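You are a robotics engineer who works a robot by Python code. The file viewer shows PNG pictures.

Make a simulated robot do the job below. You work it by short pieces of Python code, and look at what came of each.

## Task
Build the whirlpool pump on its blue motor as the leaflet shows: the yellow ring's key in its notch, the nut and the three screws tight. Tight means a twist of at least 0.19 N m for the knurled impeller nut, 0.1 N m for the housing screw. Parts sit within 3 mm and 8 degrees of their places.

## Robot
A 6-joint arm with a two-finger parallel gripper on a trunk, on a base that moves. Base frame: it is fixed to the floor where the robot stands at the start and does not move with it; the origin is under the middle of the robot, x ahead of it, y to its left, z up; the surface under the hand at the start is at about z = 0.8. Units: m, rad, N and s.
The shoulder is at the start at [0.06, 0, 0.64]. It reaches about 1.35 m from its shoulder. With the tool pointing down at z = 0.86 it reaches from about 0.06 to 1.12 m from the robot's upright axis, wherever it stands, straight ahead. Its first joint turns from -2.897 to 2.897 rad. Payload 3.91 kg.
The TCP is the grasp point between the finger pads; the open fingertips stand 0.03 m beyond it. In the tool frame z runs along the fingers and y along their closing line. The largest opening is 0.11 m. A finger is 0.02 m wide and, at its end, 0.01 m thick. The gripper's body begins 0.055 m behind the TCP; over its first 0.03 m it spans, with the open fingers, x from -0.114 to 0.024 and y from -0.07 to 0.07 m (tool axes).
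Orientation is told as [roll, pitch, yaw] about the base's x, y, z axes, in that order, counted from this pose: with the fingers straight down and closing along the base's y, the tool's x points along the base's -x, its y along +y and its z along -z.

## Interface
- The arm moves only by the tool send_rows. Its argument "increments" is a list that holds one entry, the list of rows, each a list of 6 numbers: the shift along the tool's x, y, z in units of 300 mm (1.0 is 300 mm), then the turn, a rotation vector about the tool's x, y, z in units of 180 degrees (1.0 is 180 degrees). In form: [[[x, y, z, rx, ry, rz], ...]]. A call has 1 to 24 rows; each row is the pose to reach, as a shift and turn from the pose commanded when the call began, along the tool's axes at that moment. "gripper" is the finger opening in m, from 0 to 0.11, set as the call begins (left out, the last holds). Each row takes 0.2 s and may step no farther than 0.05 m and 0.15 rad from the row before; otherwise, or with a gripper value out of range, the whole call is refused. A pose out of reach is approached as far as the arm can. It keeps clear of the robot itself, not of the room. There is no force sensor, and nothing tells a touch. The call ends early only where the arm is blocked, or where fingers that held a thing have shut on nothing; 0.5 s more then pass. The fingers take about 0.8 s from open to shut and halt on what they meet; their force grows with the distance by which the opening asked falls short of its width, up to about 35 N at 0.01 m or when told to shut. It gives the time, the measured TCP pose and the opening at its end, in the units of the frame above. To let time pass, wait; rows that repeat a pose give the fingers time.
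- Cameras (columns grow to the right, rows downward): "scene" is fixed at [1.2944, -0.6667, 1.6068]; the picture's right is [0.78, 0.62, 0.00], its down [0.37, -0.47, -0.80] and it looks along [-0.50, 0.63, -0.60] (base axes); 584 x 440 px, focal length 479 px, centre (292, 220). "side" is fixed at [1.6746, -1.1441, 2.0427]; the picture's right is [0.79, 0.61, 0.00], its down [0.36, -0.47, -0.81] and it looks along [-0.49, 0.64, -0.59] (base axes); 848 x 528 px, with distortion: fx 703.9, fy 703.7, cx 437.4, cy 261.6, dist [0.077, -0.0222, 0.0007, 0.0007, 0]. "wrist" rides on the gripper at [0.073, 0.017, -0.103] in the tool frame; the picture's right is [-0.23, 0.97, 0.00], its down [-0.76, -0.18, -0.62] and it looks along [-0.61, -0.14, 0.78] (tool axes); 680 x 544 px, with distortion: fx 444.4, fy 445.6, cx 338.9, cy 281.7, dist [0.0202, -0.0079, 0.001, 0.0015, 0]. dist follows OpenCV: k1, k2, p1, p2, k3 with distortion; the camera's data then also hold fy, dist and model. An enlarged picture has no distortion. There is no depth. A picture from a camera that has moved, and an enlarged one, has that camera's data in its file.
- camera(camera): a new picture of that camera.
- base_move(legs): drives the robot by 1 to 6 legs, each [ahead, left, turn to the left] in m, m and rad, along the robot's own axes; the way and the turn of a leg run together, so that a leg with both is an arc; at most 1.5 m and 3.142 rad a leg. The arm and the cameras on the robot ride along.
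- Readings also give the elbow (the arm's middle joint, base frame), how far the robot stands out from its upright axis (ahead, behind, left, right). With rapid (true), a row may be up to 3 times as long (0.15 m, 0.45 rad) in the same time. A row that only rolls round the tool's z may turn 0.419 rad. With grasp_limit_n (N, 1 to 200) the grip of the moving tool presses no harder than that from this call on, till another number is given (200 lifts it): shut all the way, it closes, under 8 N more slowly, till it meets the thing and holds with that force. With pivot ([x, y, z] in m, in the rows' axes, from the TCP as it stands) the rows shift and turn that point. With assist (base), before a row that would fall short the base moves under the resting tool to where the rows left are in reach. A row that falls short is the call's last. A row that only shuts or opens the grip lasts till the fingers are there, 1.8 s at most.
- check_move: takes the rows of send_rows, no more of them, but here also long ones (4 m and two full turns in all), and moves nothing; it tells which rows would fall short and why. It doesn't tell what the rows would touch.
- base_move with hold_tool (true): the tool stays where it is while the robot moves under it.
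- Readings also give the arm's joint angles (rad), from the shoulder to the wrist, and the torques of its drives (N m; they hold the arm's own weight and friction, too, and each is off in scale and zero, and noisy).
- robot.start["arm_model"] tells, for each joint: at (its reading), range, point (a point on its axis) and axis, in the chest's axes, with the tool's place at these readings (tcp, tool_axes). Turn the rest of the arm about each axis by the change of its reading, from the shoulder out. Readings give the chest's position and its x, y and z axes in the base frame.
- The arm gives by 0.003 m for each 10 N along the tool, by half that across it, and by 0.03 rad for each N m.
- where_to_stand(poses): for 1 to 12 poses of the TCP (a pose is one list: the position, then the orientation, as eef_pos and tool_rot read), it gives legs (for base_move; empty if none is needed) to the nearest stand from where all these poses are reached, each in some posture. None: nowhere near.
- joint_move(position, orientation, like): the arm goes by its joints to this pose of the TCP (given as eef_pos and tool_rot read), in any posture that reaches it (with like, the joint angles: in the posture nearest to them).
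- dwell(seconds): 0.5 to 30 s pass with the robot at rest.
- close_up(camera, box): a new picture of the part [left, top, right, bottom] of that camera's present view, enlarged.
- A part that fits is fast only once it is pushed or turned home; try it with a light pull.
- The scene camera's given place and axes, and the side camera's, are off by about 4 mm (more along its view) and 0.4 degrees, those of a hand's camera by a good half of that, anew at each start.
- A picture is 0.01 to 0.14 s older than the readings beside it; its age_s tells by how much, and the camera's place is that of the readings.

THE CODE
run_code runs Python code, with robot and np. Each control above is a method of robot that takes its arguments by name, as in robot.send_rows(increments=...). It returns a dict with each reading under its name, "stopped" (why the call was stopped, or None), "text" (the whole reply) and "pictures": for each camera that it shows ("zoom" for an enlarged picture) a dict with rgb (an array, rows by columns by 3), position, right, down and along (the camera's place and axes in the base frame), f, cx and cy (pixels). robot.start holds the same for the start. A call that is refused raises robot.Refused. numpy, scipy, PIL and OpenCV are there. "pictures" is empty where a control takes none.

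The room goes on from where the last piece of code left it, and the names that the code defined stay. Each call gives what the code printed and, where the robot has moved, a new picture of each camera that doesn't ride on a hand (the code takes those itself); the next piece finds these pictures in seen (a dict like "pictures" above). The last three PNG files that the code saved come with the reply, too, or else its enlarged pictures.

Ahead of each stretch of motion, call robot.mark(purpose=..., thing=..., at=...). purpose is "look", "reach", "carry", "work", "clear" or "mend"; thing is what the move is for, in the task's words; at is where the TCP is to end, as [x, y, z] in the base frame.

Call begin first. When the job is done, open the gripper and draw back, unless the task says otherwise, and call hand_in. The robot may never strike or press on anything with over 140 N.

Request:
begin()

```text
The code runs in /workdir/runs/start0.
clock: 0.0
eef_pos: [0.5776, 0.159, 1.1902]
tool_rot: [0.0, 0.002, 0.001]
grip_width: 0.1097
joint angles: [-0.298, -0.056, 0.0, 1.41, 0.0, 1.785, 0.298]
joint torques: [-0.26, -15.72, -0.84, -16.76, -0.15, -0.17, -0.09]
elbow: [0.0741, 0.0045, 1.2348]
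robot x, y, heading: [-0.0003, 0.0005, 0.001]
stands out: [0.7, 0.305, 0.305, 0.305]
chest position: [0.0609, 0.0009, 0.6392]
chest axes: [[1.0, 0.0, -0.0026], [0.0, 1.0, -0.0005], [0.0026, 0.0005, 1.0]]
at 0 s; pictures: scene, side
```

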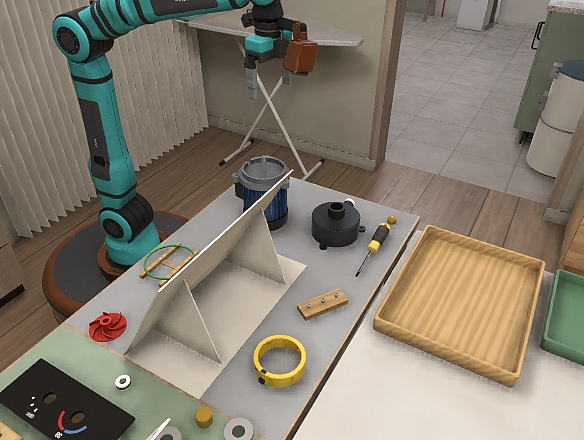

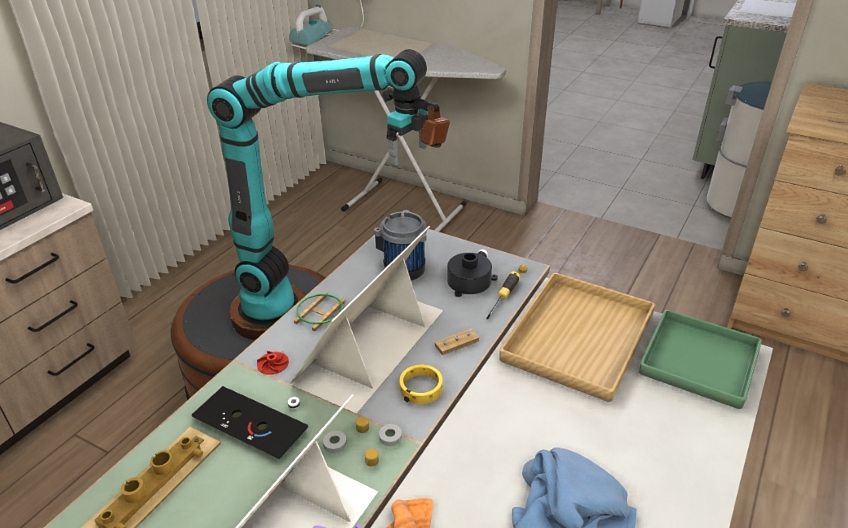

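```python
from PIL import Image
import cv2, json
s=robot.start
print({k:v for k,v in s.items() if k not in('pictures','text')})
for k,p in s['pictures'].items(): print(k,{a:b for a,b in p.items() if a!='rgb'})
r=robot.camera(camera='wrist')
p=r['pictures']['wrist']; print({a:b for a,b in p.items() if a!='rgb'})
W0=p
Image.fromarray(p['rgb']).save('w0.png')
```

```text
{'stopped': None, 'clock': 0.0, 'eef_pos': [0.5776, 0.159, 1.1902], 'tool_rot': [0.0, 0.002, 0.001], 'grip_width': 0.1097, 'joint angles': [-0.298, -0.056, 0.0, 1.41, 0.0, 1.785, 0.298], 'joint torques': [-0.26, -15.72, -0.84, -16.76, -0.15, -0.17, -0.09], 'elbow': [0.0741, 0.0045, 1.2348], 'robot x, y, heading': [-0.0003, 0.0005, 0.001], 'stands out': [0.7, 0.305, 0.305, 0.305], 'chest position': [0.0609, 0.0009, 0.6392], 'chest axes': [[1.0, 0.0, -0.0026], [0.0, 1.0, -0.0005], [0.0026, 0.0005, 1.0]], 'arm_model': {'at': [-0.29915, -0.05515, 0.0, 1.40988, -0.0007, 1.7853, 0.29897], 'range': [[-2.86234, 2.86234], [-1.46608, 2.05949], [0.0, 0.0], [0.03491, 2.56563], [-2.86234, 2.86234], [-2.00713, 2.00713], [-3.00197, 3.00197]], 'point': [[-0.0013, -0.0002, -0.1493], [-0.0017, -0.0003, 0.0007], [-0.0115, -0.0033, 0.1782], [0.0097, 0.0034, 0.5952], [0.1634, 0.0508, 0.6783], [0.5105, 0.1579, 0.7591], [0.5108, 0.1579, 0.6891]], 'axis': [[0.0026, 0.0005, -1.0], [-0.2947, 0.9556, -0.0003], [0.0, 0.0, 0.0], [-0.2947, 0.9556, -0.0003], [0.9328, 0.2878, 0.217], [-0.2946, 0.9556, -0.001], [0.0044, 0.0004, -1.0]], 'slides': [False, False, False, False, False, False, False], 'tcp': [0.5114, 0.158, 0.5541], 'tool_axes': [[-1.0, -0.0001, -0.0044], [-0.0001, 1.0, 0.0004], [0.0044, 0.0004, -1.0]]}}
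scene {'position': array([ 1.2944, -0.6667,  1.6068]), 'right': array([0.7829, 0.6221, 0.    ]), 'down': array([ 0.3739, -0.4705, -0.7992]), 'along': array([-0.4972,  0.6257, -0.601 ]), 'f': 478.8, 'cx': 292.0, 'cy': 220.0, 'age_s': 0.097}
wrist {'position': array([0.5065, 0.1772, 1.292 ]), 'right': array([ 2.264e-01,  9.741e-01, -5.000e-04]), 'down': array([ 0.7629, -0.177 ,  0.6218]), 'along': array([ 0.6055, -0.1412, -0.7832]), 'f': 444.4, 'cx': 338.9, 'cy': 281.7, 'fy': 445.6, 'dist': array([ 0.0202, -0.0079,  0.001 ,  0.0015,  0.    ]), 'model': 'radial', 'age_s': 0.027}
side {'position': array([ 1.6746, -1.1441,  2.0427]), 'right': array([0.7923, 0.6102, 0.    ]), 'down': array([ 0.3583, -0.4652, -0.8094]), 'along': array([-0.4939,  0.6413, -0.5872]), 'f': 703.9, 'cx': 437.4, 'cy': 261.6, 'fy': 703.7, 'dist': array([ 0.077 , -0.0222,  0.0007,  0.0007,  0.    ]), 'model': 'radial', 'age_s': 0.044}
{'position': array([0.5065, 0.1772, 1.292 ]), 'right': array([ 2.264e-01,  9.741e-01, -5.000e-04]), 'down': array([ 0.7629, -0.177 ,  0.6218]), 'along': array([ 0.6055, -0.1412, -0.7832]), 'f': 444.4, 'cx': 338.9, 'cy': 281.7, 'fy': 445.6, 'dist': array([ 0.0202, -0.0079,  0.001 ,  0.0015,  0.    ]), 'model': 'radial', 'age_s': 0.027}
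at 0 s; pictures: w0.png
```

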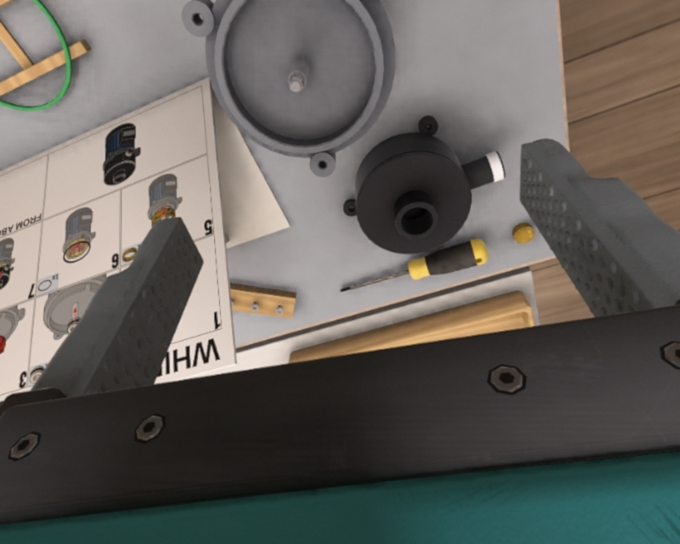

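```python
def cu(cam,box,name=None):
    r=robot.close_up(camera=cam,box=box)
    p=r['pictures']['zoom']
    if name: Image.fromarray(p['rgb']).save(name)
    return p
a=cu('scene',[210,140,330,240],'a.png'); print(a['rgb'].shape,{k:b for k,b in a.items() if k!='rgb'})
b=cu('scene',[290,185,410,285],'b.png')
c=cu('scene',[240,280,370,400],'c.png')
```

```text
(440, 584, 3) {'position': array([ 1.2944, -0.6667,  1.6068]), 'right': array([0.7829, 0.6221, 0.    ]), 'down': array([ 0.3739, -0.4705, -0.7992]), 'along': array([-0.4972,  0.6257, -0.601 ]), 'f': 2106.6, 'cx': 388.8, 'cy': 352.0, 'age_s': 0.097}
at 0 s; pictures: a.png, b.png, c.png
```

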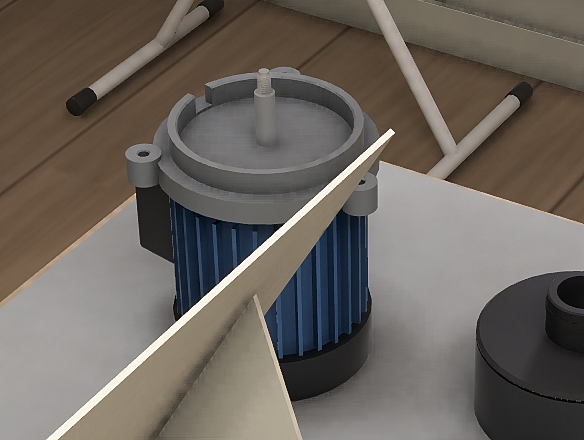

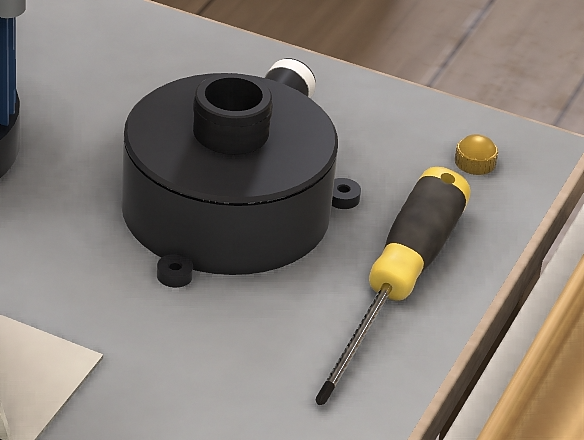

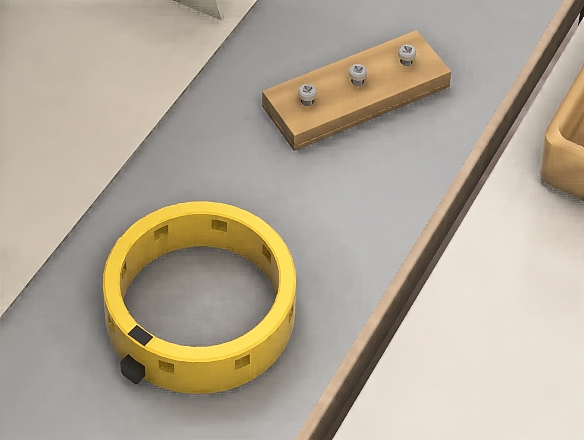

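```python
a=cu('scene',[70,230,210,350],'a.png')
b=cu('scene',[80,340,270,440],'b.png')
c=cu('wrist',[0,70,330,400]); Image.fromarray(c['rgb']).rotate(180).save('c.png')
```

```text
at 0 s; pictures: a.png, b.png, c.png
```

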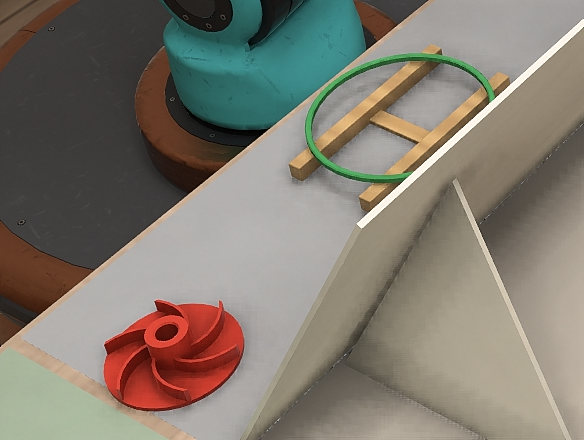

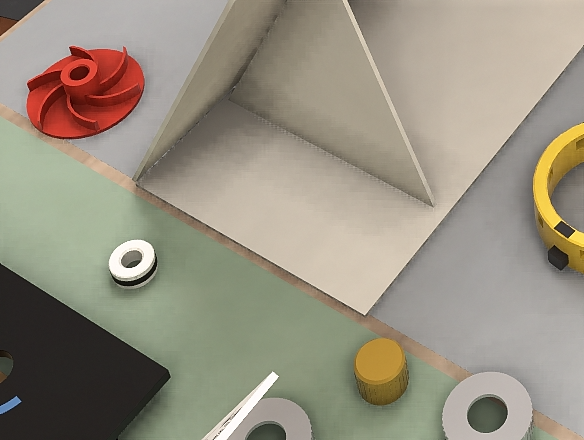

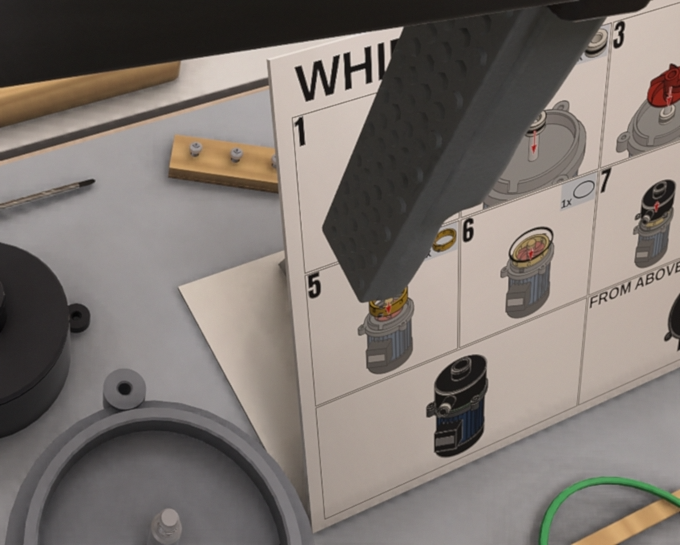

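```python
open('h.py','w').write('''
import numpy as np, cv2
from PIL import Image
from scipy.spatial.transform import Rotation as Rot, Slerp
R0=np.diag([-1.,1,-1])
def Rm(rpy): return Rot.from_euler('xyz',rpy).as_matrix()@R0
def rpy(R): return Rot.from_matrix(R@R0.T).as_euler('xyz')
def KD(p):
    K=np.array([[p['f'],0,p['cx']],[0,p.get('fy',p['f']),p['cy']],[0,0,1.]])
    return K,np.array(p.get('dist',np.zeros(5)),float)
def CR(p):
    M=np.array([p['right'],p['down'],p['along']]).T
    u,_,v=np.linalg.svd(M); return u@v
def ray(p,uv):
    K,D=KD(p)
    n=cv2.undistortPoints(np.array([[uv]],float),K,D)[0,0]
    d=CR(p)@np.array([n[0],n[1],1.]); return np.array(p['position'],float),d/np.linalg.norm(d)
def onz(p,uv,z):
    o,d=ray(p,uv); return o+d*(z-o[2])/d[2]
def proj(p,X):
    X=np.atleast_2d(np.array(X,float)); K,D=KD(p)
    c=(X-p['position'])@CR(p)
    return cv2.projectPoints(c,np.zeros(3),np.zeros(3),K,D)[0][:,0]
def tri(*obs):
    A=np.zeros((3,3));b=np.zeros(3);rs=[]
    for p,uv in obs:
        o,d=ray(p,uv);M=np.eye(3)-np.outer(d,d);A+=M;b+=M@o;rs.append((o,M))
    X=np.linalg.solve(A,b)
    return X,[float(np.linalg.norm(M@(X-o))) for o,M in rs]
def circ(c,r,n=72,a0=0,a1=2*np.pi):
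    t=np.linspace(a0,a1,n); return np.array(c)+np.c_[r*np.cos(t),r*np.sin(t),0*t]
def fitc(P):
    P=np.array(P)[:,:2]; A=np.c_[2*P,np.ones(len(P))]; s=np.linalg.lstsq(A,(P**2).sum(1),rcond=None)[0]
    r=np.sqrt(s[2]+s[0]**2+s[1]**2); return s[:2],r,np.linalg.norm(P-s[:2],axis=1)-r
def save(p,name,curves=(),pts=(),sc=1,gam=1,grid=0):
    im=p['rgb'].copy()
    if gam!=1: im=(255*(im/255.)**gam).astype(np.uint8)
    if sc!=1: im=cv2.resize(im,None,fx=sc,fy=sc,interpolation=cv2.INTER_CUBIC)
    im=np.ascontiguousarray(im)
    cols=[(255,0,0),(0,255,0),(0,128,255),(255,0,255),(0,255,255),(255,255,0)]
    for i,c in enumerate(curves):
        u=((proj(p,c)+.5)*sc-.5)
        cv2.polylines(im,[np.round(u*16).astype(np.int32)],False,cols[i%6],1,cv2.LINE_AA,4)
    for i,x in enumerate(pts):
        u=((proj(p,x)[0]+.5)*sc-.5)
        cv2.drawMarker(im,tuple(int(round(v)) for v in u),cols[i%6],cv2.MARKER_CROSS,10,1)
    Image.fromarray(im).save(name)
''')
exec(open('h.py').read())
np.set_printoptions(precision=4,suppress=True)
SC=s['pictures']['scene'];SD=s['pictures']['side']
print('shaft tip',tri((SC,(263.8,155.8)),(W0,(296,80))))
print('nut',tri((SC,(391.5,219.5)),(W0,(523,233))))
print('sd tip',tri((SC,(356.7,277)),(W0,(341,289))))
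print('leaf top corner',tri((SC,(292.5,170)),(W0,(236,364))))
print('base corner',tri((SC,(306,265)),(W0,(289,227))))
for n,uv in dict(imp=(107,328),seal=(123,383),ring=(279,365),green=(169,262),leafbl=(124,354),leafbr=(198,398)).items(): print(n,onz(SC,uv,0.8))
print(onz(SC,(159,290),1.02))
a=cu('side',[360,195,460,285],'a.png')
b=cu('side',[240,280,360,385],'b.png')
c=cu('side',[180,370,420,528],'c.png')
```

```text
shaft tip (array([0.5698, 0.1333, 1.0025]), [0.0024530550723680356, 0.0024530550723678994])
nut (array([0.8518, 0.3335, 0.8134]), [0.0010375736282291948, 0.0010375736282291436])
sd tip (array([0.8954, 0.0883, 0.8047]), [0.001589979200075124, 0.001589979200075034])
leaf top corner (array([0.7372, 0.0411, 1.067 ]), [0.0031180923471963696, 0.0031180923471965482])
base corner (array([0.7775, 0.0456, 0.8077]), [0.003972517351429472, 0.003972517351429403])
imp [ 0.5557 -0.3784  0.8   ]
seal [ 0.6972 -0.4394  0.8   ]
ring [ 0.9066 -0.2204  0.8   ]
green [ 0.4943 -0.1562  0.8   ]
leafbl [ 0.6416 -0.3969  0.8   ]
leafbr [ 0.8345 -0.3715  0.8   ]
[ 0.7549 -0.3527  1.02  ]
at 0 s; pictures: a.png, b.png, c.png
```

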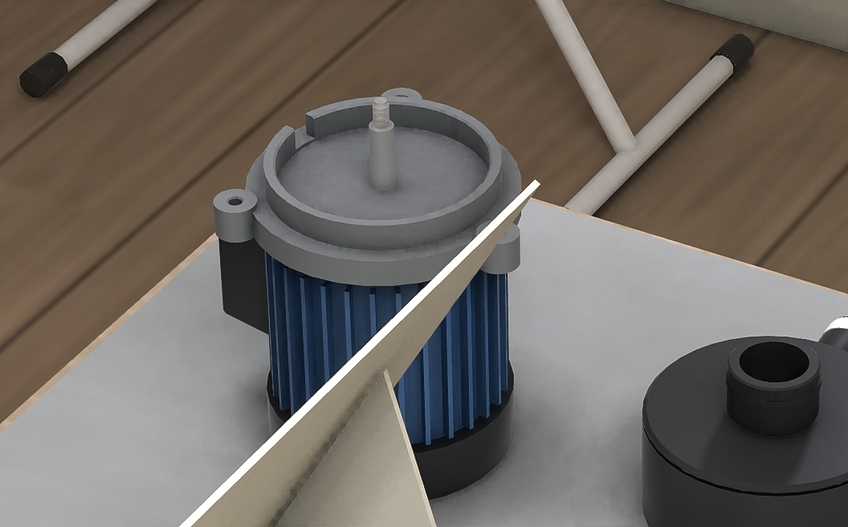

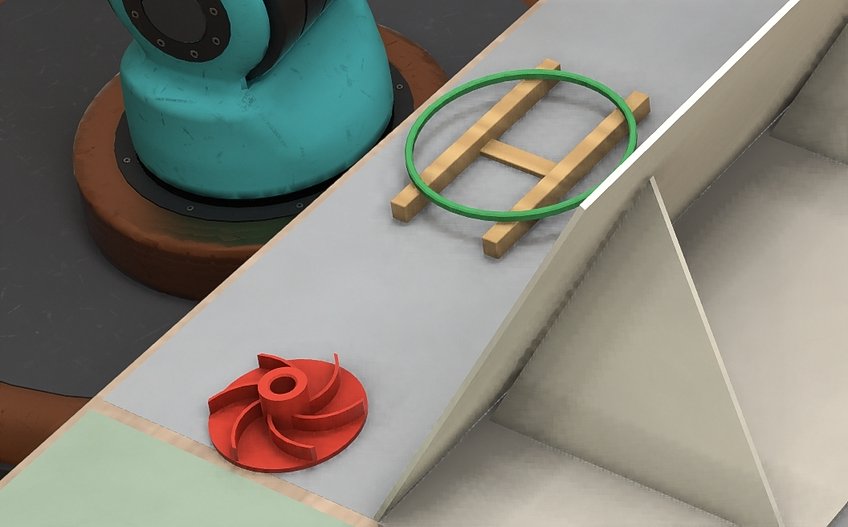

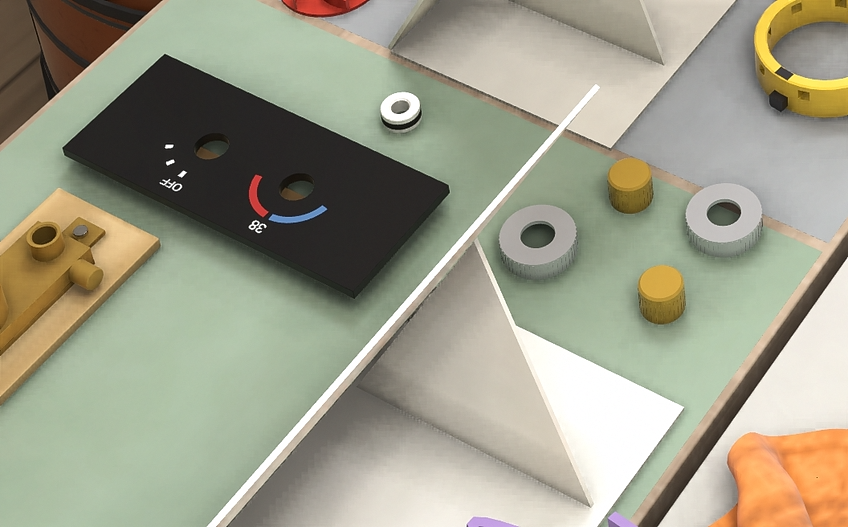

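```python
open('m.py','w').write('''
from scipy.interpolate import CubicSpline, PchipInterpolator
AM=robot.start['arm_model']
def fk(q):
    T=np.eye(4)
    for i in range(7):
        a=np.array(AM['axis'][i]);
        if np.linalg.norm(a)<.5: continue
        R=Rot.from_rotvec(a/np.linalg.norm(a)*(q[i]-AM['at'][i])).as_matrix();pt=np.array(AM['point'][i])
        M=np.eye(4);M[:3,:3]=R;M[:3,3]=pt-R@pt;T=T@M
    C=np.array(ST['last']['chest axes']).T;c=np.array(ST['last']['chest position'])
    return c+C@(T[:3,:3]@np.array(AM['tcp'])+T[:3,3]), C@T[:3,:3]@np.array(AM['tool_axes']).T
def ik(p,R,q0):
    from scipy.optimize import least_squares
    idx=[0,1,3,4,5,6]
    def f(x):
        q=np.zeros(7);q[idx]=x;a,B=fk(q)
        return np.r_[a-p,.3*Rot.from_matrix(B@R.T).as_rotvec()]
    r=least_squares(f,np.array(q0)[idx]);q=np.zeros(7);q[idx]=r.x
    return q,np.linalg.norm(r.fun)
def jac(q):
    p,R=fk(q);J=np.zeros((6,7))
    for i in range(7):
        d=np.array(q,float);d[i]+=1e-5;a,B=fk(d);J[:3,i]=(a-p)/1e-5;J[3:,i]=Rot.from_matrix(B@R.T).as_rotvec()/1e-5
    return J
def torows(poses):
    p0,Rc=ST['p'],ST['R']
    return [[float(v) for v in np.r_[Rc.T@(p-p0)/.3,Rot.from_matrix(Rc.T@R).as_rotvec()/np.pi]] for p,R in poses]
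def show(r):
    print('t',r['clock'],'pos',r['eef_pos'],'rot',r['tool_rot'],'grip',r['grip_width'],'stop',r['stopped'],'| err mm',np.round((np.array(r['eef_pos'])-ST['p'])*1000,1),'| q',r['joint angles'],'| tau',r['joint torques'])
def send(poses,quiet=False,**kw):
    for i in range(0,len(poses),24):
        ch=poses[i:i+24]
        r=robot.send_rows(increments=[torows(ch)],**kw)
        ST['last']=r;LOG.append({k:v for k,v in r.items() if k!='pictures'})
        if r['stopped']:
            print(r['text']);ST['p']=np.array(r['eef_pos']);ST['R']=Rm(r['tool_rot']);ST['e']=np.array(r['tool_rot']);return r
        ST['p'],ST['R']=np.array(ch[-1][0],float),ch[-1][1]
        LOG[-1]['cmd']=(ST['p'].copy(),ST['R'].copy())
    if not quiet: show(r)
    return r
def path(wps,v=.042,w=.13,nmin=1,ease=True):
    # wps: list of (pos, [roll,pitch,yaw]); yaw is unwrapped
    X=np.array([np.r_[ST['p'],ST['e']]]+[np.r_[a,b] for a,b in wps],float)
    d=np.maximum(np.linalg.norm(np.diff(X[:,:3],axis=0),axis=1)/v,np.linalg.norm(np.diff(X[:,3:],axis=0),axis=1)/w)
    u=np.r_[0,np.cumsum(np.maximum(d,1e-6))]
    S=PchipInterpolator(u,X);uu=np.linspace(0,u[-1],800);Y=S(uu)
    Rs=Rot.from_euler('xyz',Y[:,3:])
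    dd=np.maximum(np.linalg.norm(np.diff(Y[:,:3],axis=0),axis=1)/v,(Rs[1:]*Rs[:-1].inv()).magnitude()/w)+1e-12
    L=np.r_[0,np.cumsum(dd)]
    n=max(nmin,int(np.ceil(L[-1])))
    while True:
        sp=np.ones(n)
        if ease and n>=3: sp[0]=.55;sp[-1]=.4
        if ease and n>=6: sp[-2]=.75
        if L[-1]/sp.sum()<=1.0001: break
        n+=1
    ss=np.cumsum(sp)/sp.sum()*L[-1]
    Z=S(np.interp(ss,L,uu));Z[-1]=X[-1]
    return [(z[:3],Rm(z[3:])) for z in Z],X[-1,3:]
def go(*wps,v=.042,w=.13,nmin=1,ease=True,**kw):
    P,e=path(wps,v,w,nmin,ease)
    r=send(P,**kw)
    if not r['stopped']: ST['e']=np.array(e)
    return r
def grip(g,**kw): return send([(ST['p'],ST['R'])],gripper=g,**kw)
def sim(*wps,**kw):
    P,e=path(wps,**kw);q=np.array(ST['last']['joint angles']);Q=[]
    for p,R in P:
        q,er=ik(p,R,q);Q.append(q)
    Q=np.array(Q);print(len(P),'rows; qmin',Q.min(0),'qmax',Q.max(0),'end',Q[-1]);return P
def wcam(p,e):
    R=Rm(e);c=dict(WC)
    c['position']=np.array(p)+R@WC['position']
    for k in('right','down','along'): c[k]=R@WC[k]
    return c
def wrist(name=None):
    r=robot.camera(camera='wrist');p=r['pictures']['wrist']
    if name: Image.fromarray(p['rgb']).save(name)
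    return p
def mark(purpose,thing,at): robot.mark(purpose=purpose,thing=thing,at=[float(x) for x in at])
''')
ST=dict(p=np.array(s['eef_pos']),e=np.array([0,0.,0]),R=Rm([0,0,0]),last=s);LOG=[]
Rs=Rm(s['tool_rot'])
WC={k:v for k,v in W0.items() if k!='rgb'}
WC['position']=Rs.T@(W0['position']-s['eef_pos'])
for k in('right','down','along'): WC[k]=Rs.T@W0[k]
exec(open('m.py').read())
print(WC, fk(s['joint angles']))
TL=np.array([0.735,0.041,1.067]);BL=onz(W0,(209,78),0.803);TR=onz(SC,(159,290),1.067);BR=onz(SC,(124,354),0.803)
print(TL,BL,TR,BR)
for p,e in [([.5,-.15,1.22],[0,-.2,0.2]),([.47,-.17,1.2],[0,-.4,0.23]),([.45,-.17,1.18],[-.1,-.55,0.25]),([.47,-.18,1.2],[-.1,-.5,0.25])]:
    print(p,e,proj(wcam(p,e),[TL,TR,BR,BL]).round().tolist())
```

```text
{'position': array([ 0.0713,  0.0183, -0.1017]), 'right': array([-0.2274,  0.9739,  0.    ]), 'down': array([-0.7615, -0.1778, -0.6233]), 'along': array([-0.6069, -0.1418,  0.782 ]), 'f': 444.4, 'cx': 338.9, 'cy': 281.7, 'fy': 445.6, 'dist': array([ 0.0202, -0.0079,  0.001 ,  0.0015,  0.    ]), 'model': 'radial', 'age_s': 0.027} (array([0.5735, 0.1586, 1.1923]), array([[-1.    , -0.0001,  0.0026],
       [-0.0001,  1.    ,  0.0009],
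       [-0.0026,  0.0009, -1.    ]]))
[0.735 0.041 1.067] [0.5944 0.0192 0.803 ] [ 0.7981 -0.3779  1.067 ] [ 0.644  -0.3979  0.803 ]
[0.5, -0.15, 1.22] [0, -0.2, 0.2] [[546.0, 303.0], [112.0, 363.0], [104.0, 87.0], [483.0, 22.0]]
[0.47, -0.17, 1.2] [0, -0.4, 0.23] [[537.0, 275.0], [122.0, 332.0], [77.0, 35.0], [493.0, -30.0]]
[0.45, -0.17, 1.18] [-0.1, -0.55, 0.25] [[549.0, 257.0], [144.0, 292.0], [86.0, -19.0], [539.0, -86.0]]
[0.47, -0.18, 1.2] [-0.1, -0.5, 0.25] [[567.0, 247.0], [150.0, 282.0], [103.0, -30.0], [555.0, -96.0]]
at 0 s; pictures: none, as the robot has not moved
```

```python
p,e=[.48,-.2,1.25],[0,-.15,0.3]
print(proj(wcam(p,e),[TL,TR,BR,BL]).round().tolist())
P=sim((p,e))
print(robot.check_move(increments=[torows(P)])['text'])
```

```text
[[550.0, 322.0], [141.0, 352.0], [150.0, 93.0], [502.0, 72.0]]
11 rows; qmin [-0.2637 -0.1951  0.      1.4173 -0.0038  1.7722 -0.7617] qmax [ 0.4917 -0.0689  0.      1.4733  0.1092  1.7937  0.2463] end [ 0.4917 -0.1764  0.      1.4173  0.1092  1.7937 -0.7617]
every row is in reach
at 0 s; pictures: scene, side
```

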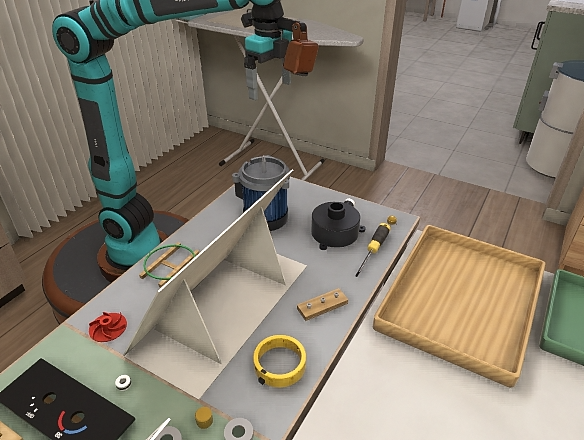

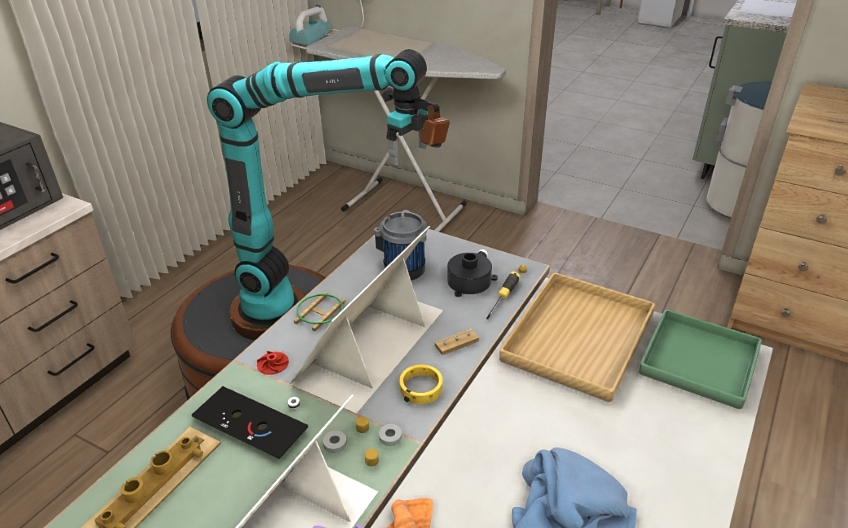

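```python
Z={}
Z['w0_motor']=cu('wrist',[175,0,415,190],'a.png')
Z['w0_hous']=cu('wrist',[330,105,560,300],'b.png')
Z['w0_shaft']=cu('wrist',[255,35,345,110],'c.png')
Z['w0_screws']=cu('wrist',[210,260,310,340])
```

```text
at 0 s; pictures: a.png, b.png, c.png
```

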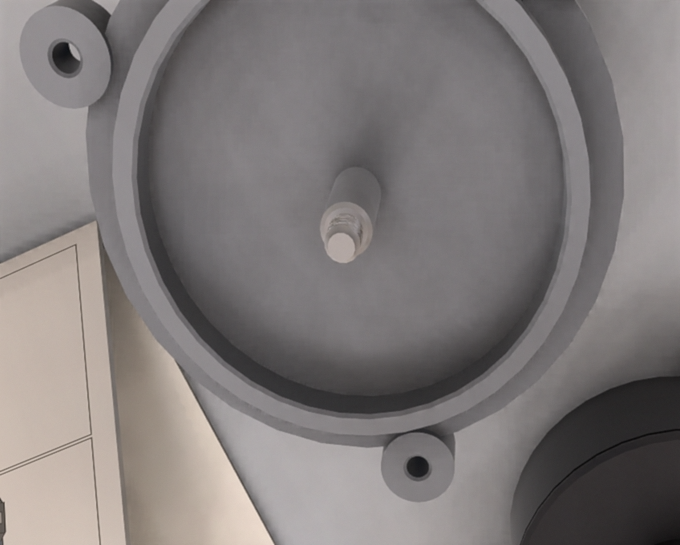

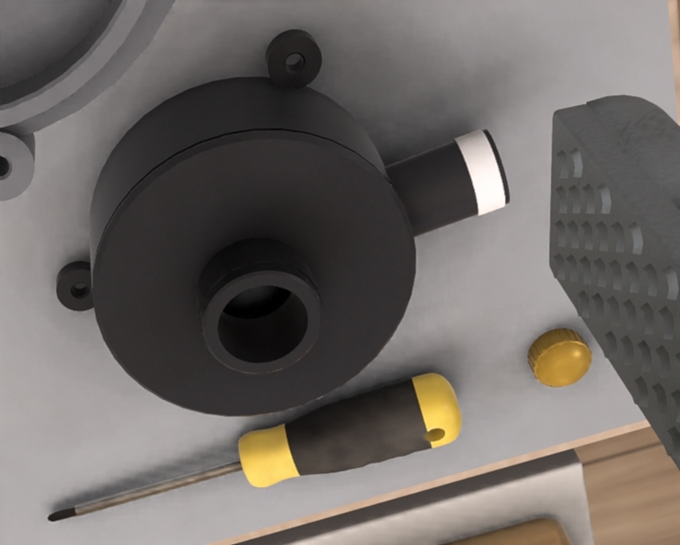

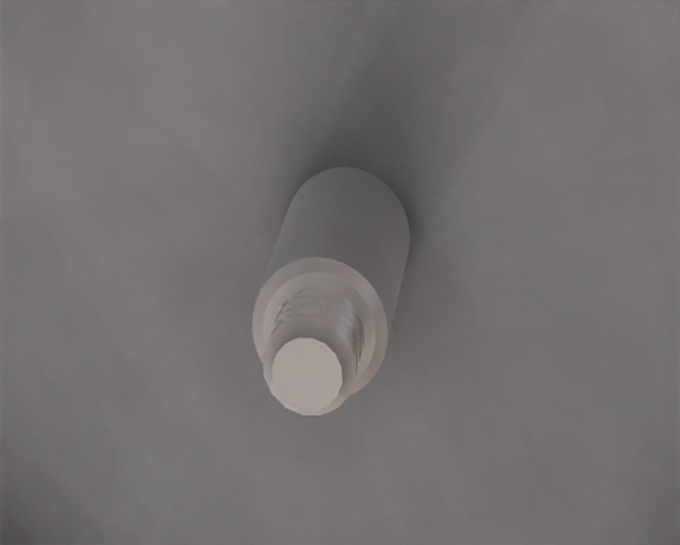

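```python
p,e=[.48,-.22,1.25],[0,-.22,0.3]
mark('look','leaflet',p)
r=go((p,e))
W1=wrist();Image.fromarray(W1['rgb']).rotate(180).save('a.png')
```

```text
t 3.6 pos [0.479, -0.2194, 1.2486] rot [0.003, -0.221, 0.3] grip 0.1097 stop None | err mm [-1.   0.6 -1.4] | q [0.559, -0.185, 0.0, 1.428, 0.173, 1.751, -0.815] | tau [-0.62, -8.84, -0.77, -15.88, 0.08, -0.4, -0.03]
at 4 s; pictures: scene, side, a.png
```

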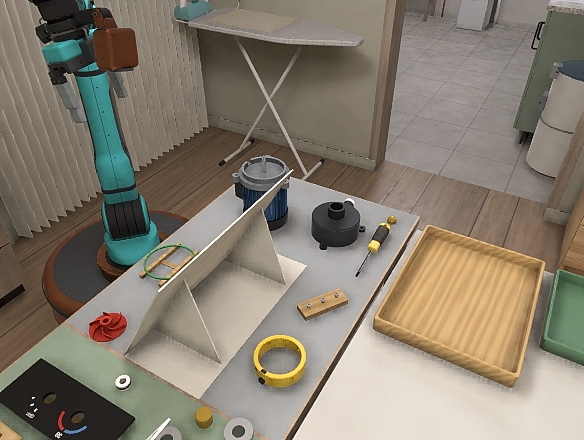

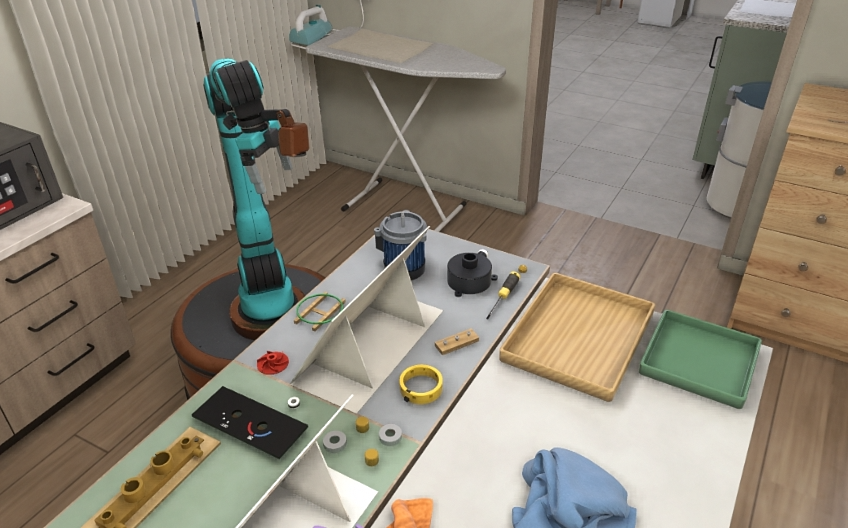

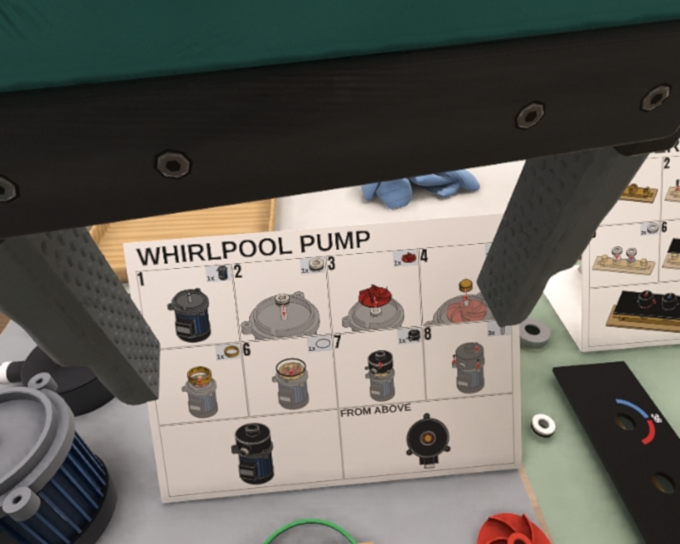

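```python
def cur(box,name,sc=1.5):
    l,t,r_,b=box
    p=cu('wrist',[680-r_,544-b,680-l,544-t])
    im=Image.fromarray(p['rgb']).rotate(180);im=im.resize((int(im.width*sc),int(im.height*sc)),Image.LANCZOS);im.save(name);return p
cur([230,250,340,345],'a.png');cur([325,240,425,335],'b.png');cur([410,240,515,335],'c.png')
```

```text
at 4 s; pictures: a.png, b.png, c.png
```

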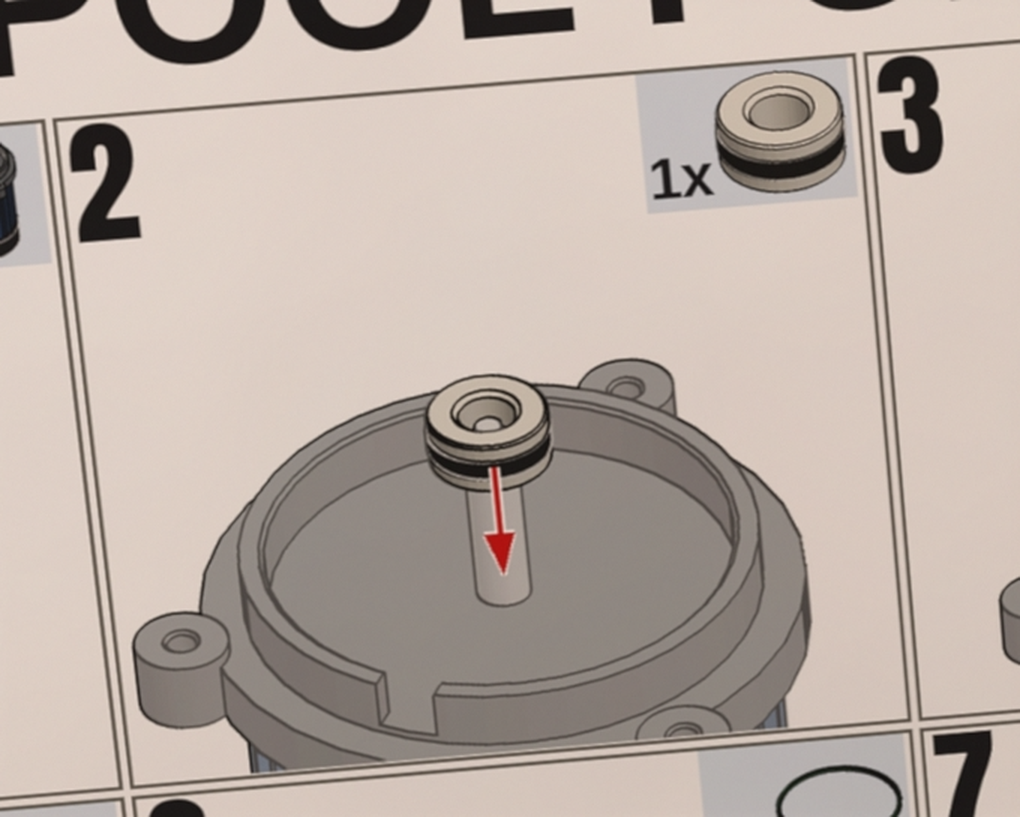

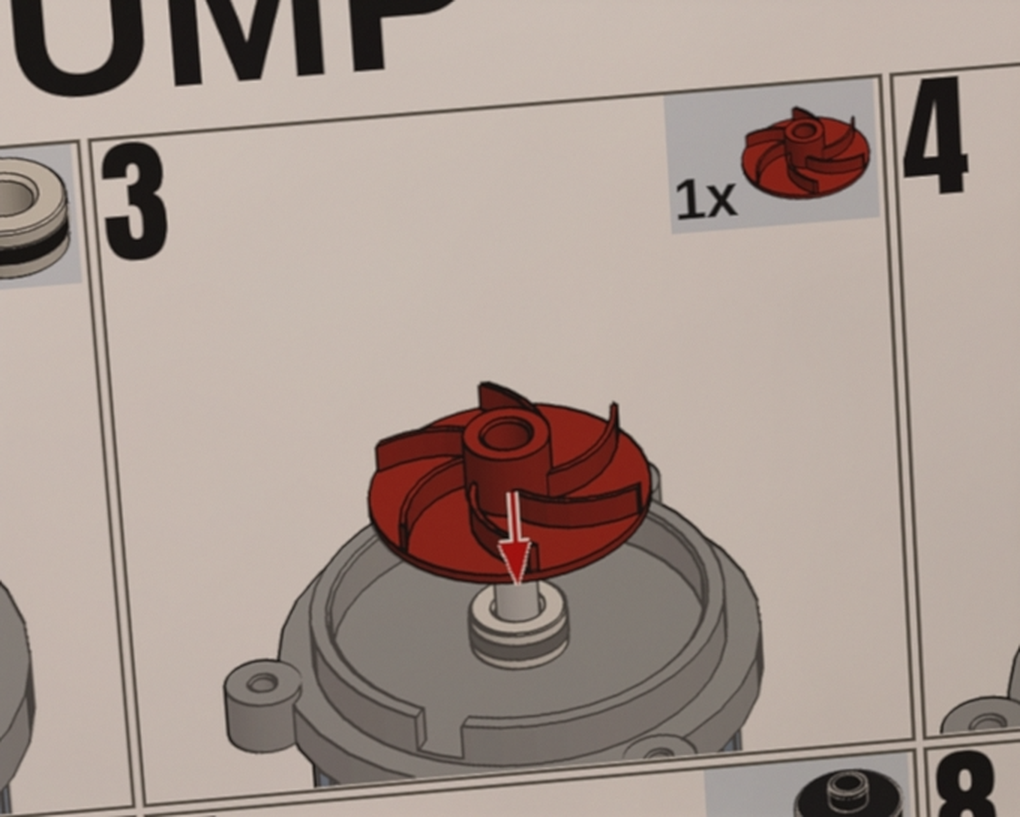

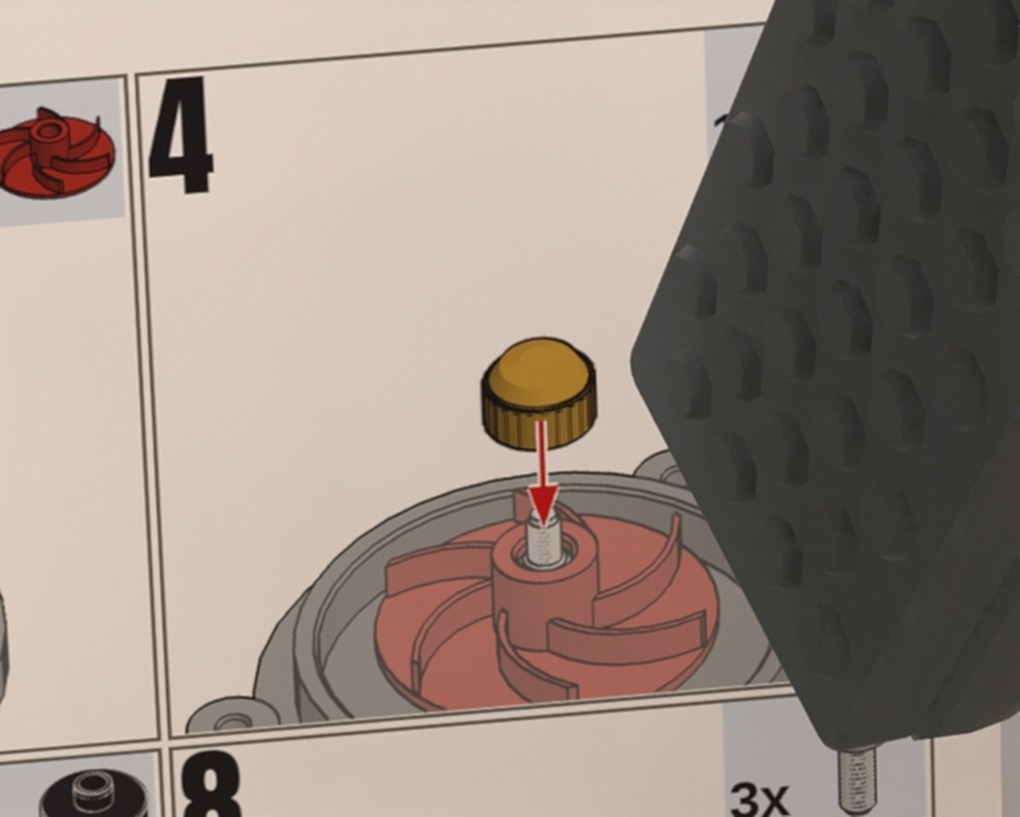

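```python
cur([150,340,250,425],'a.png');cur([240,333,340,418],'b.png');cur([330,325,430,410],'c.png')
```

```text
at 4 s; pictures: a.png, b.png, c.png
```

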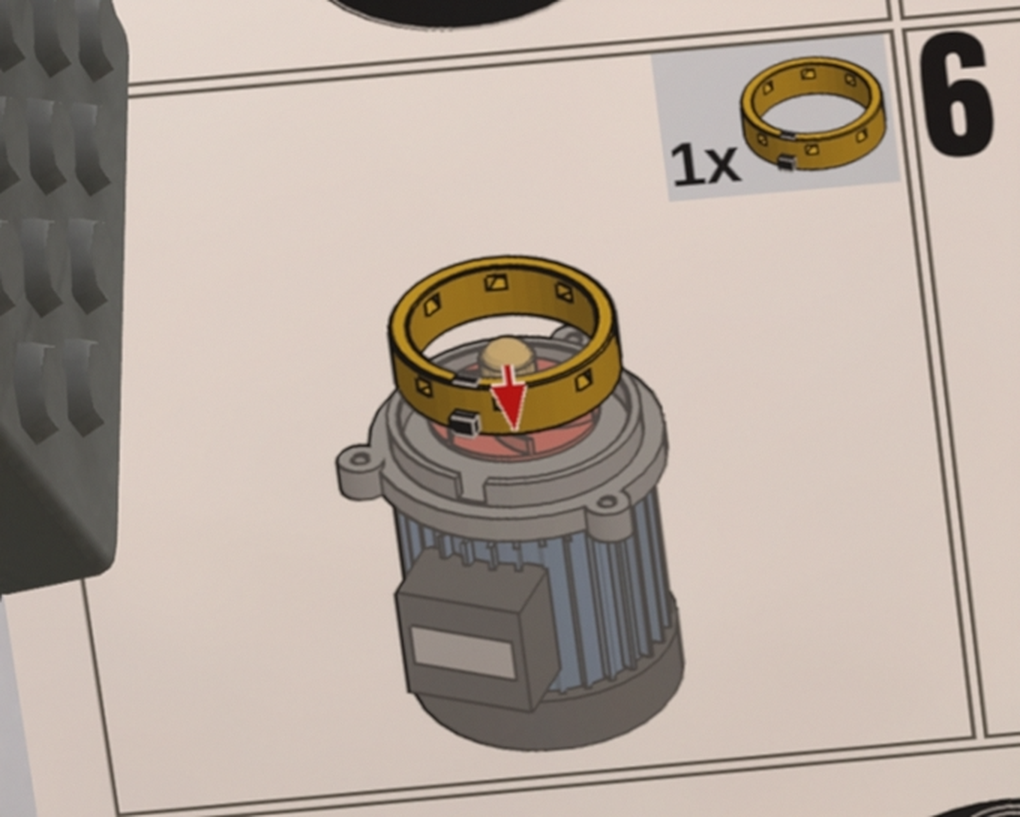

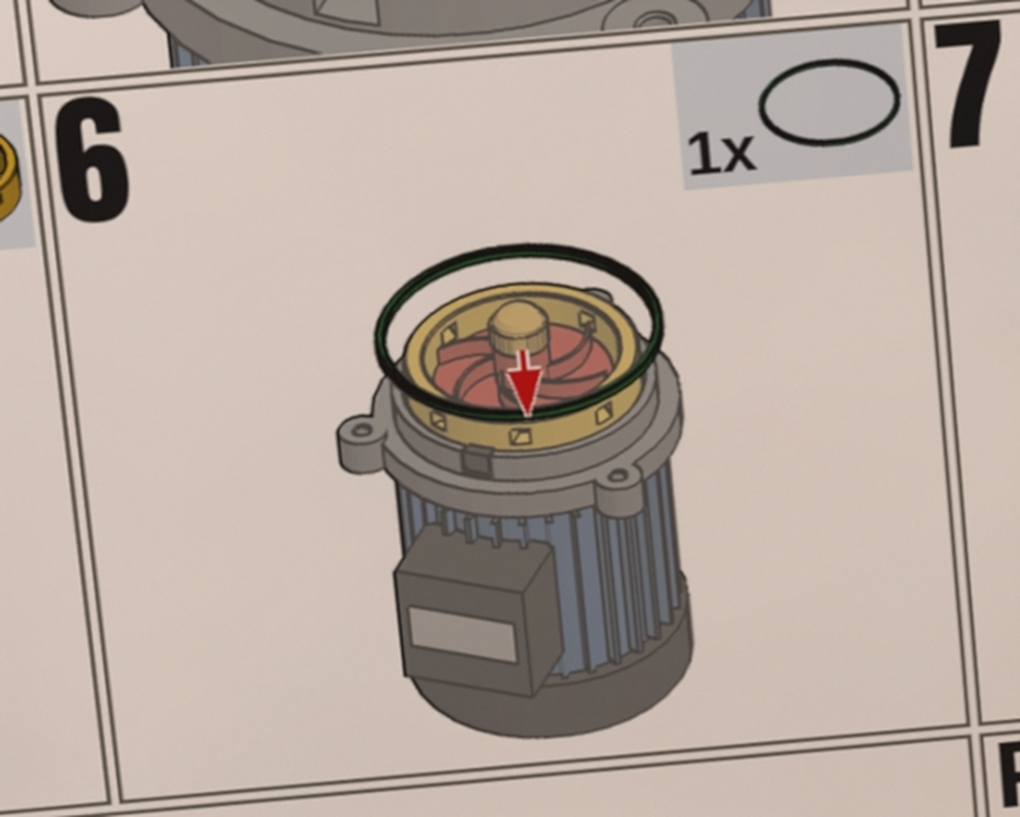

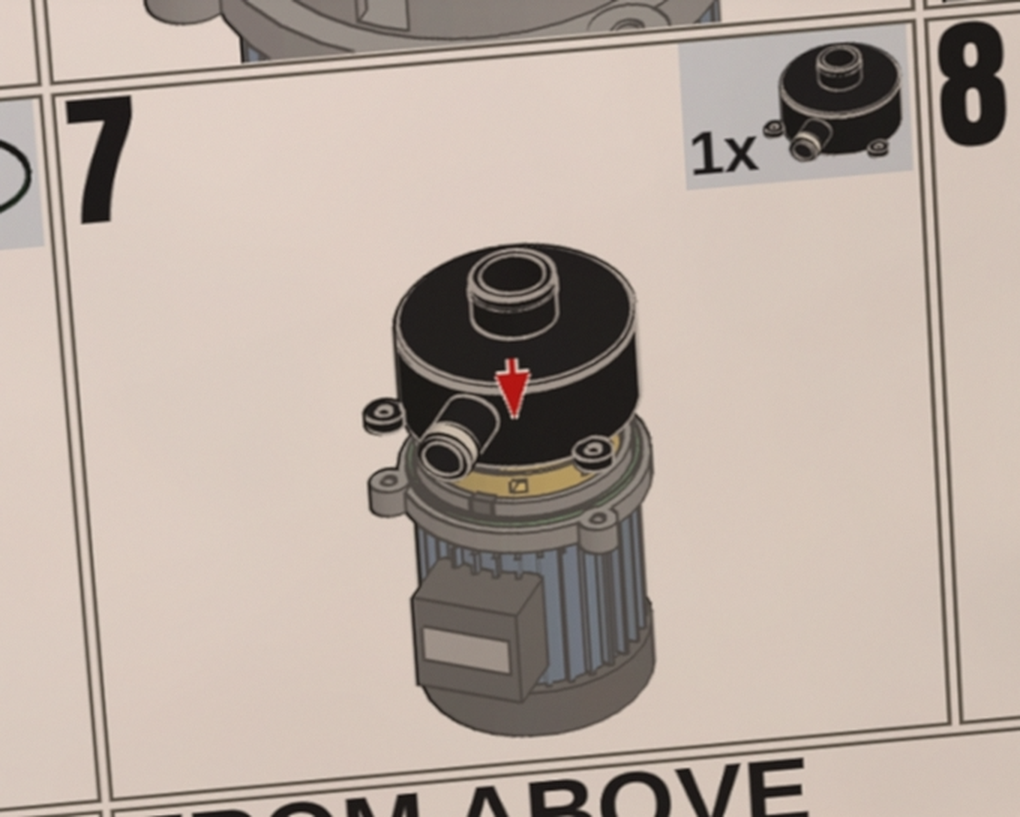

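```python
cur([420,318,520,400],'a.png');cur([205,412,305,492],'b.png');cur([378,400,478,480],'c.png')
```

```text
at 4 s; pictures: a.png, b.png, c.png
```

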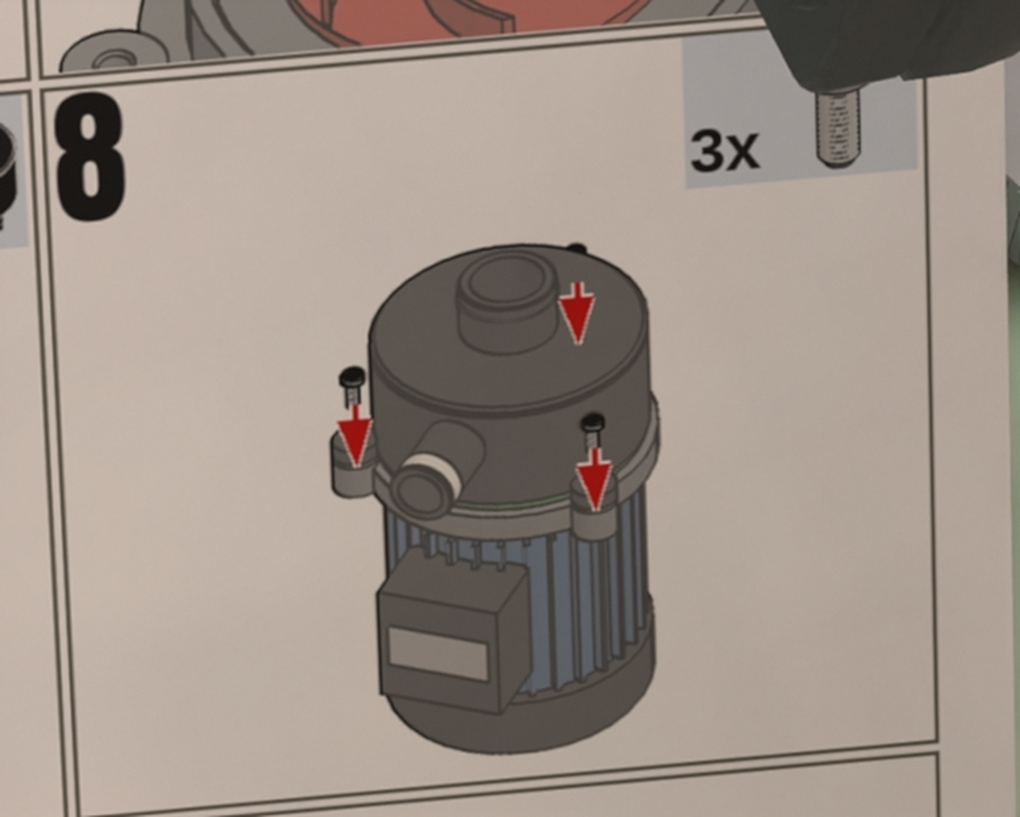

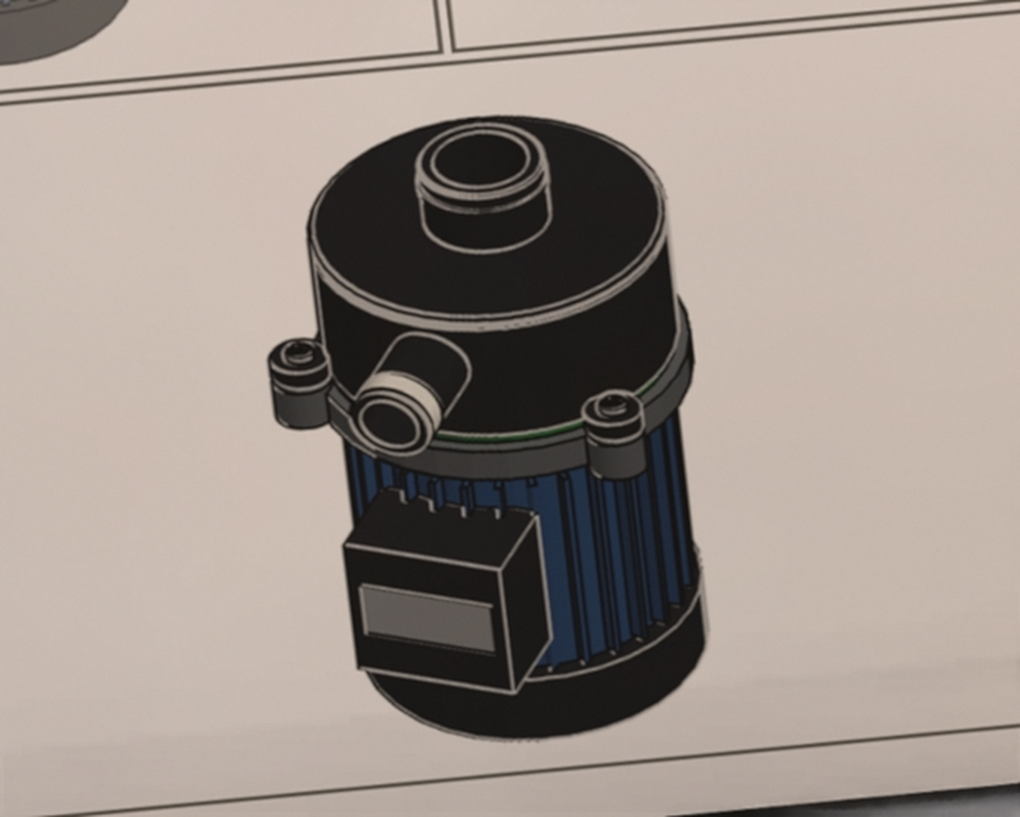

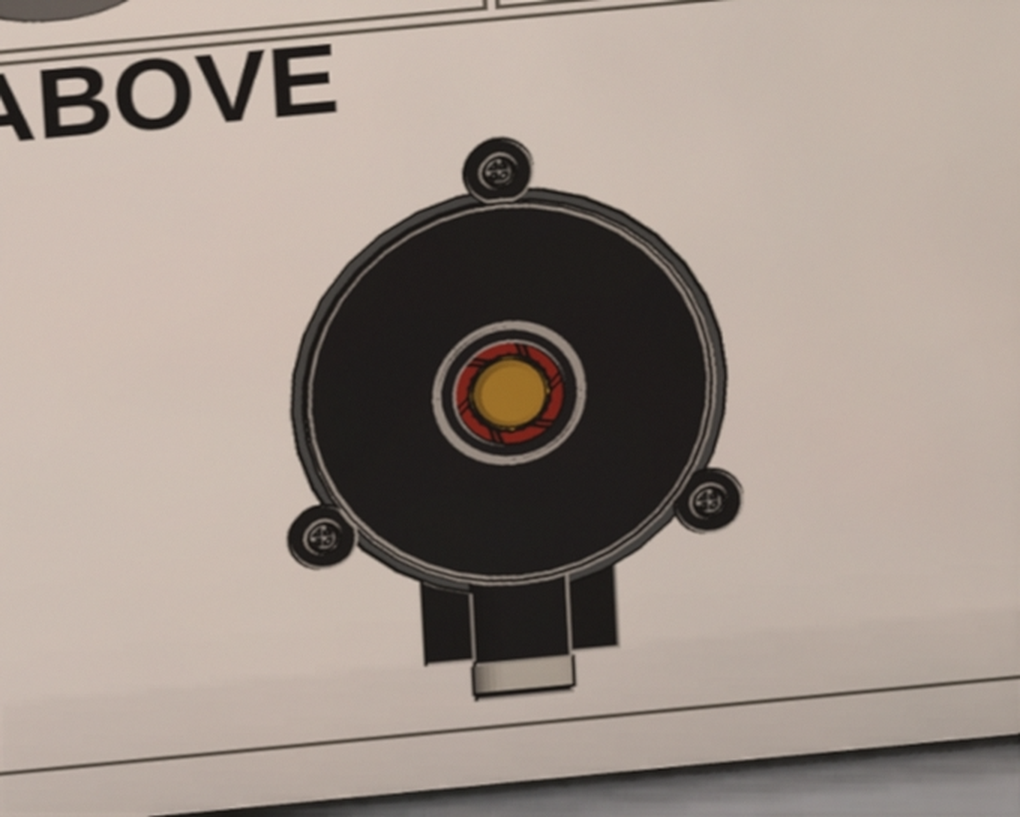

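```python
Z['w1_seal']=cu('wrist',[87,78,187,158],'a.png')
Z['w1_imp']=cu('wrist',[110,0,230,96],'b.png')
Z['w1_motor']=cu('wrist',[470,0,680,190],'c.png')
Z['w1_or']=cu('wrist',[290,0,440,120])
cur([130,260,240,350],'l1.png')
Image.fromarray(Z['w1_seal']['rgb']).save('a.png');Image.fromarray(Z['w1_motor']['rgb']).save('c.png')
```

```text
at 4 s; pictures: l1.png, a.png, c.png
```

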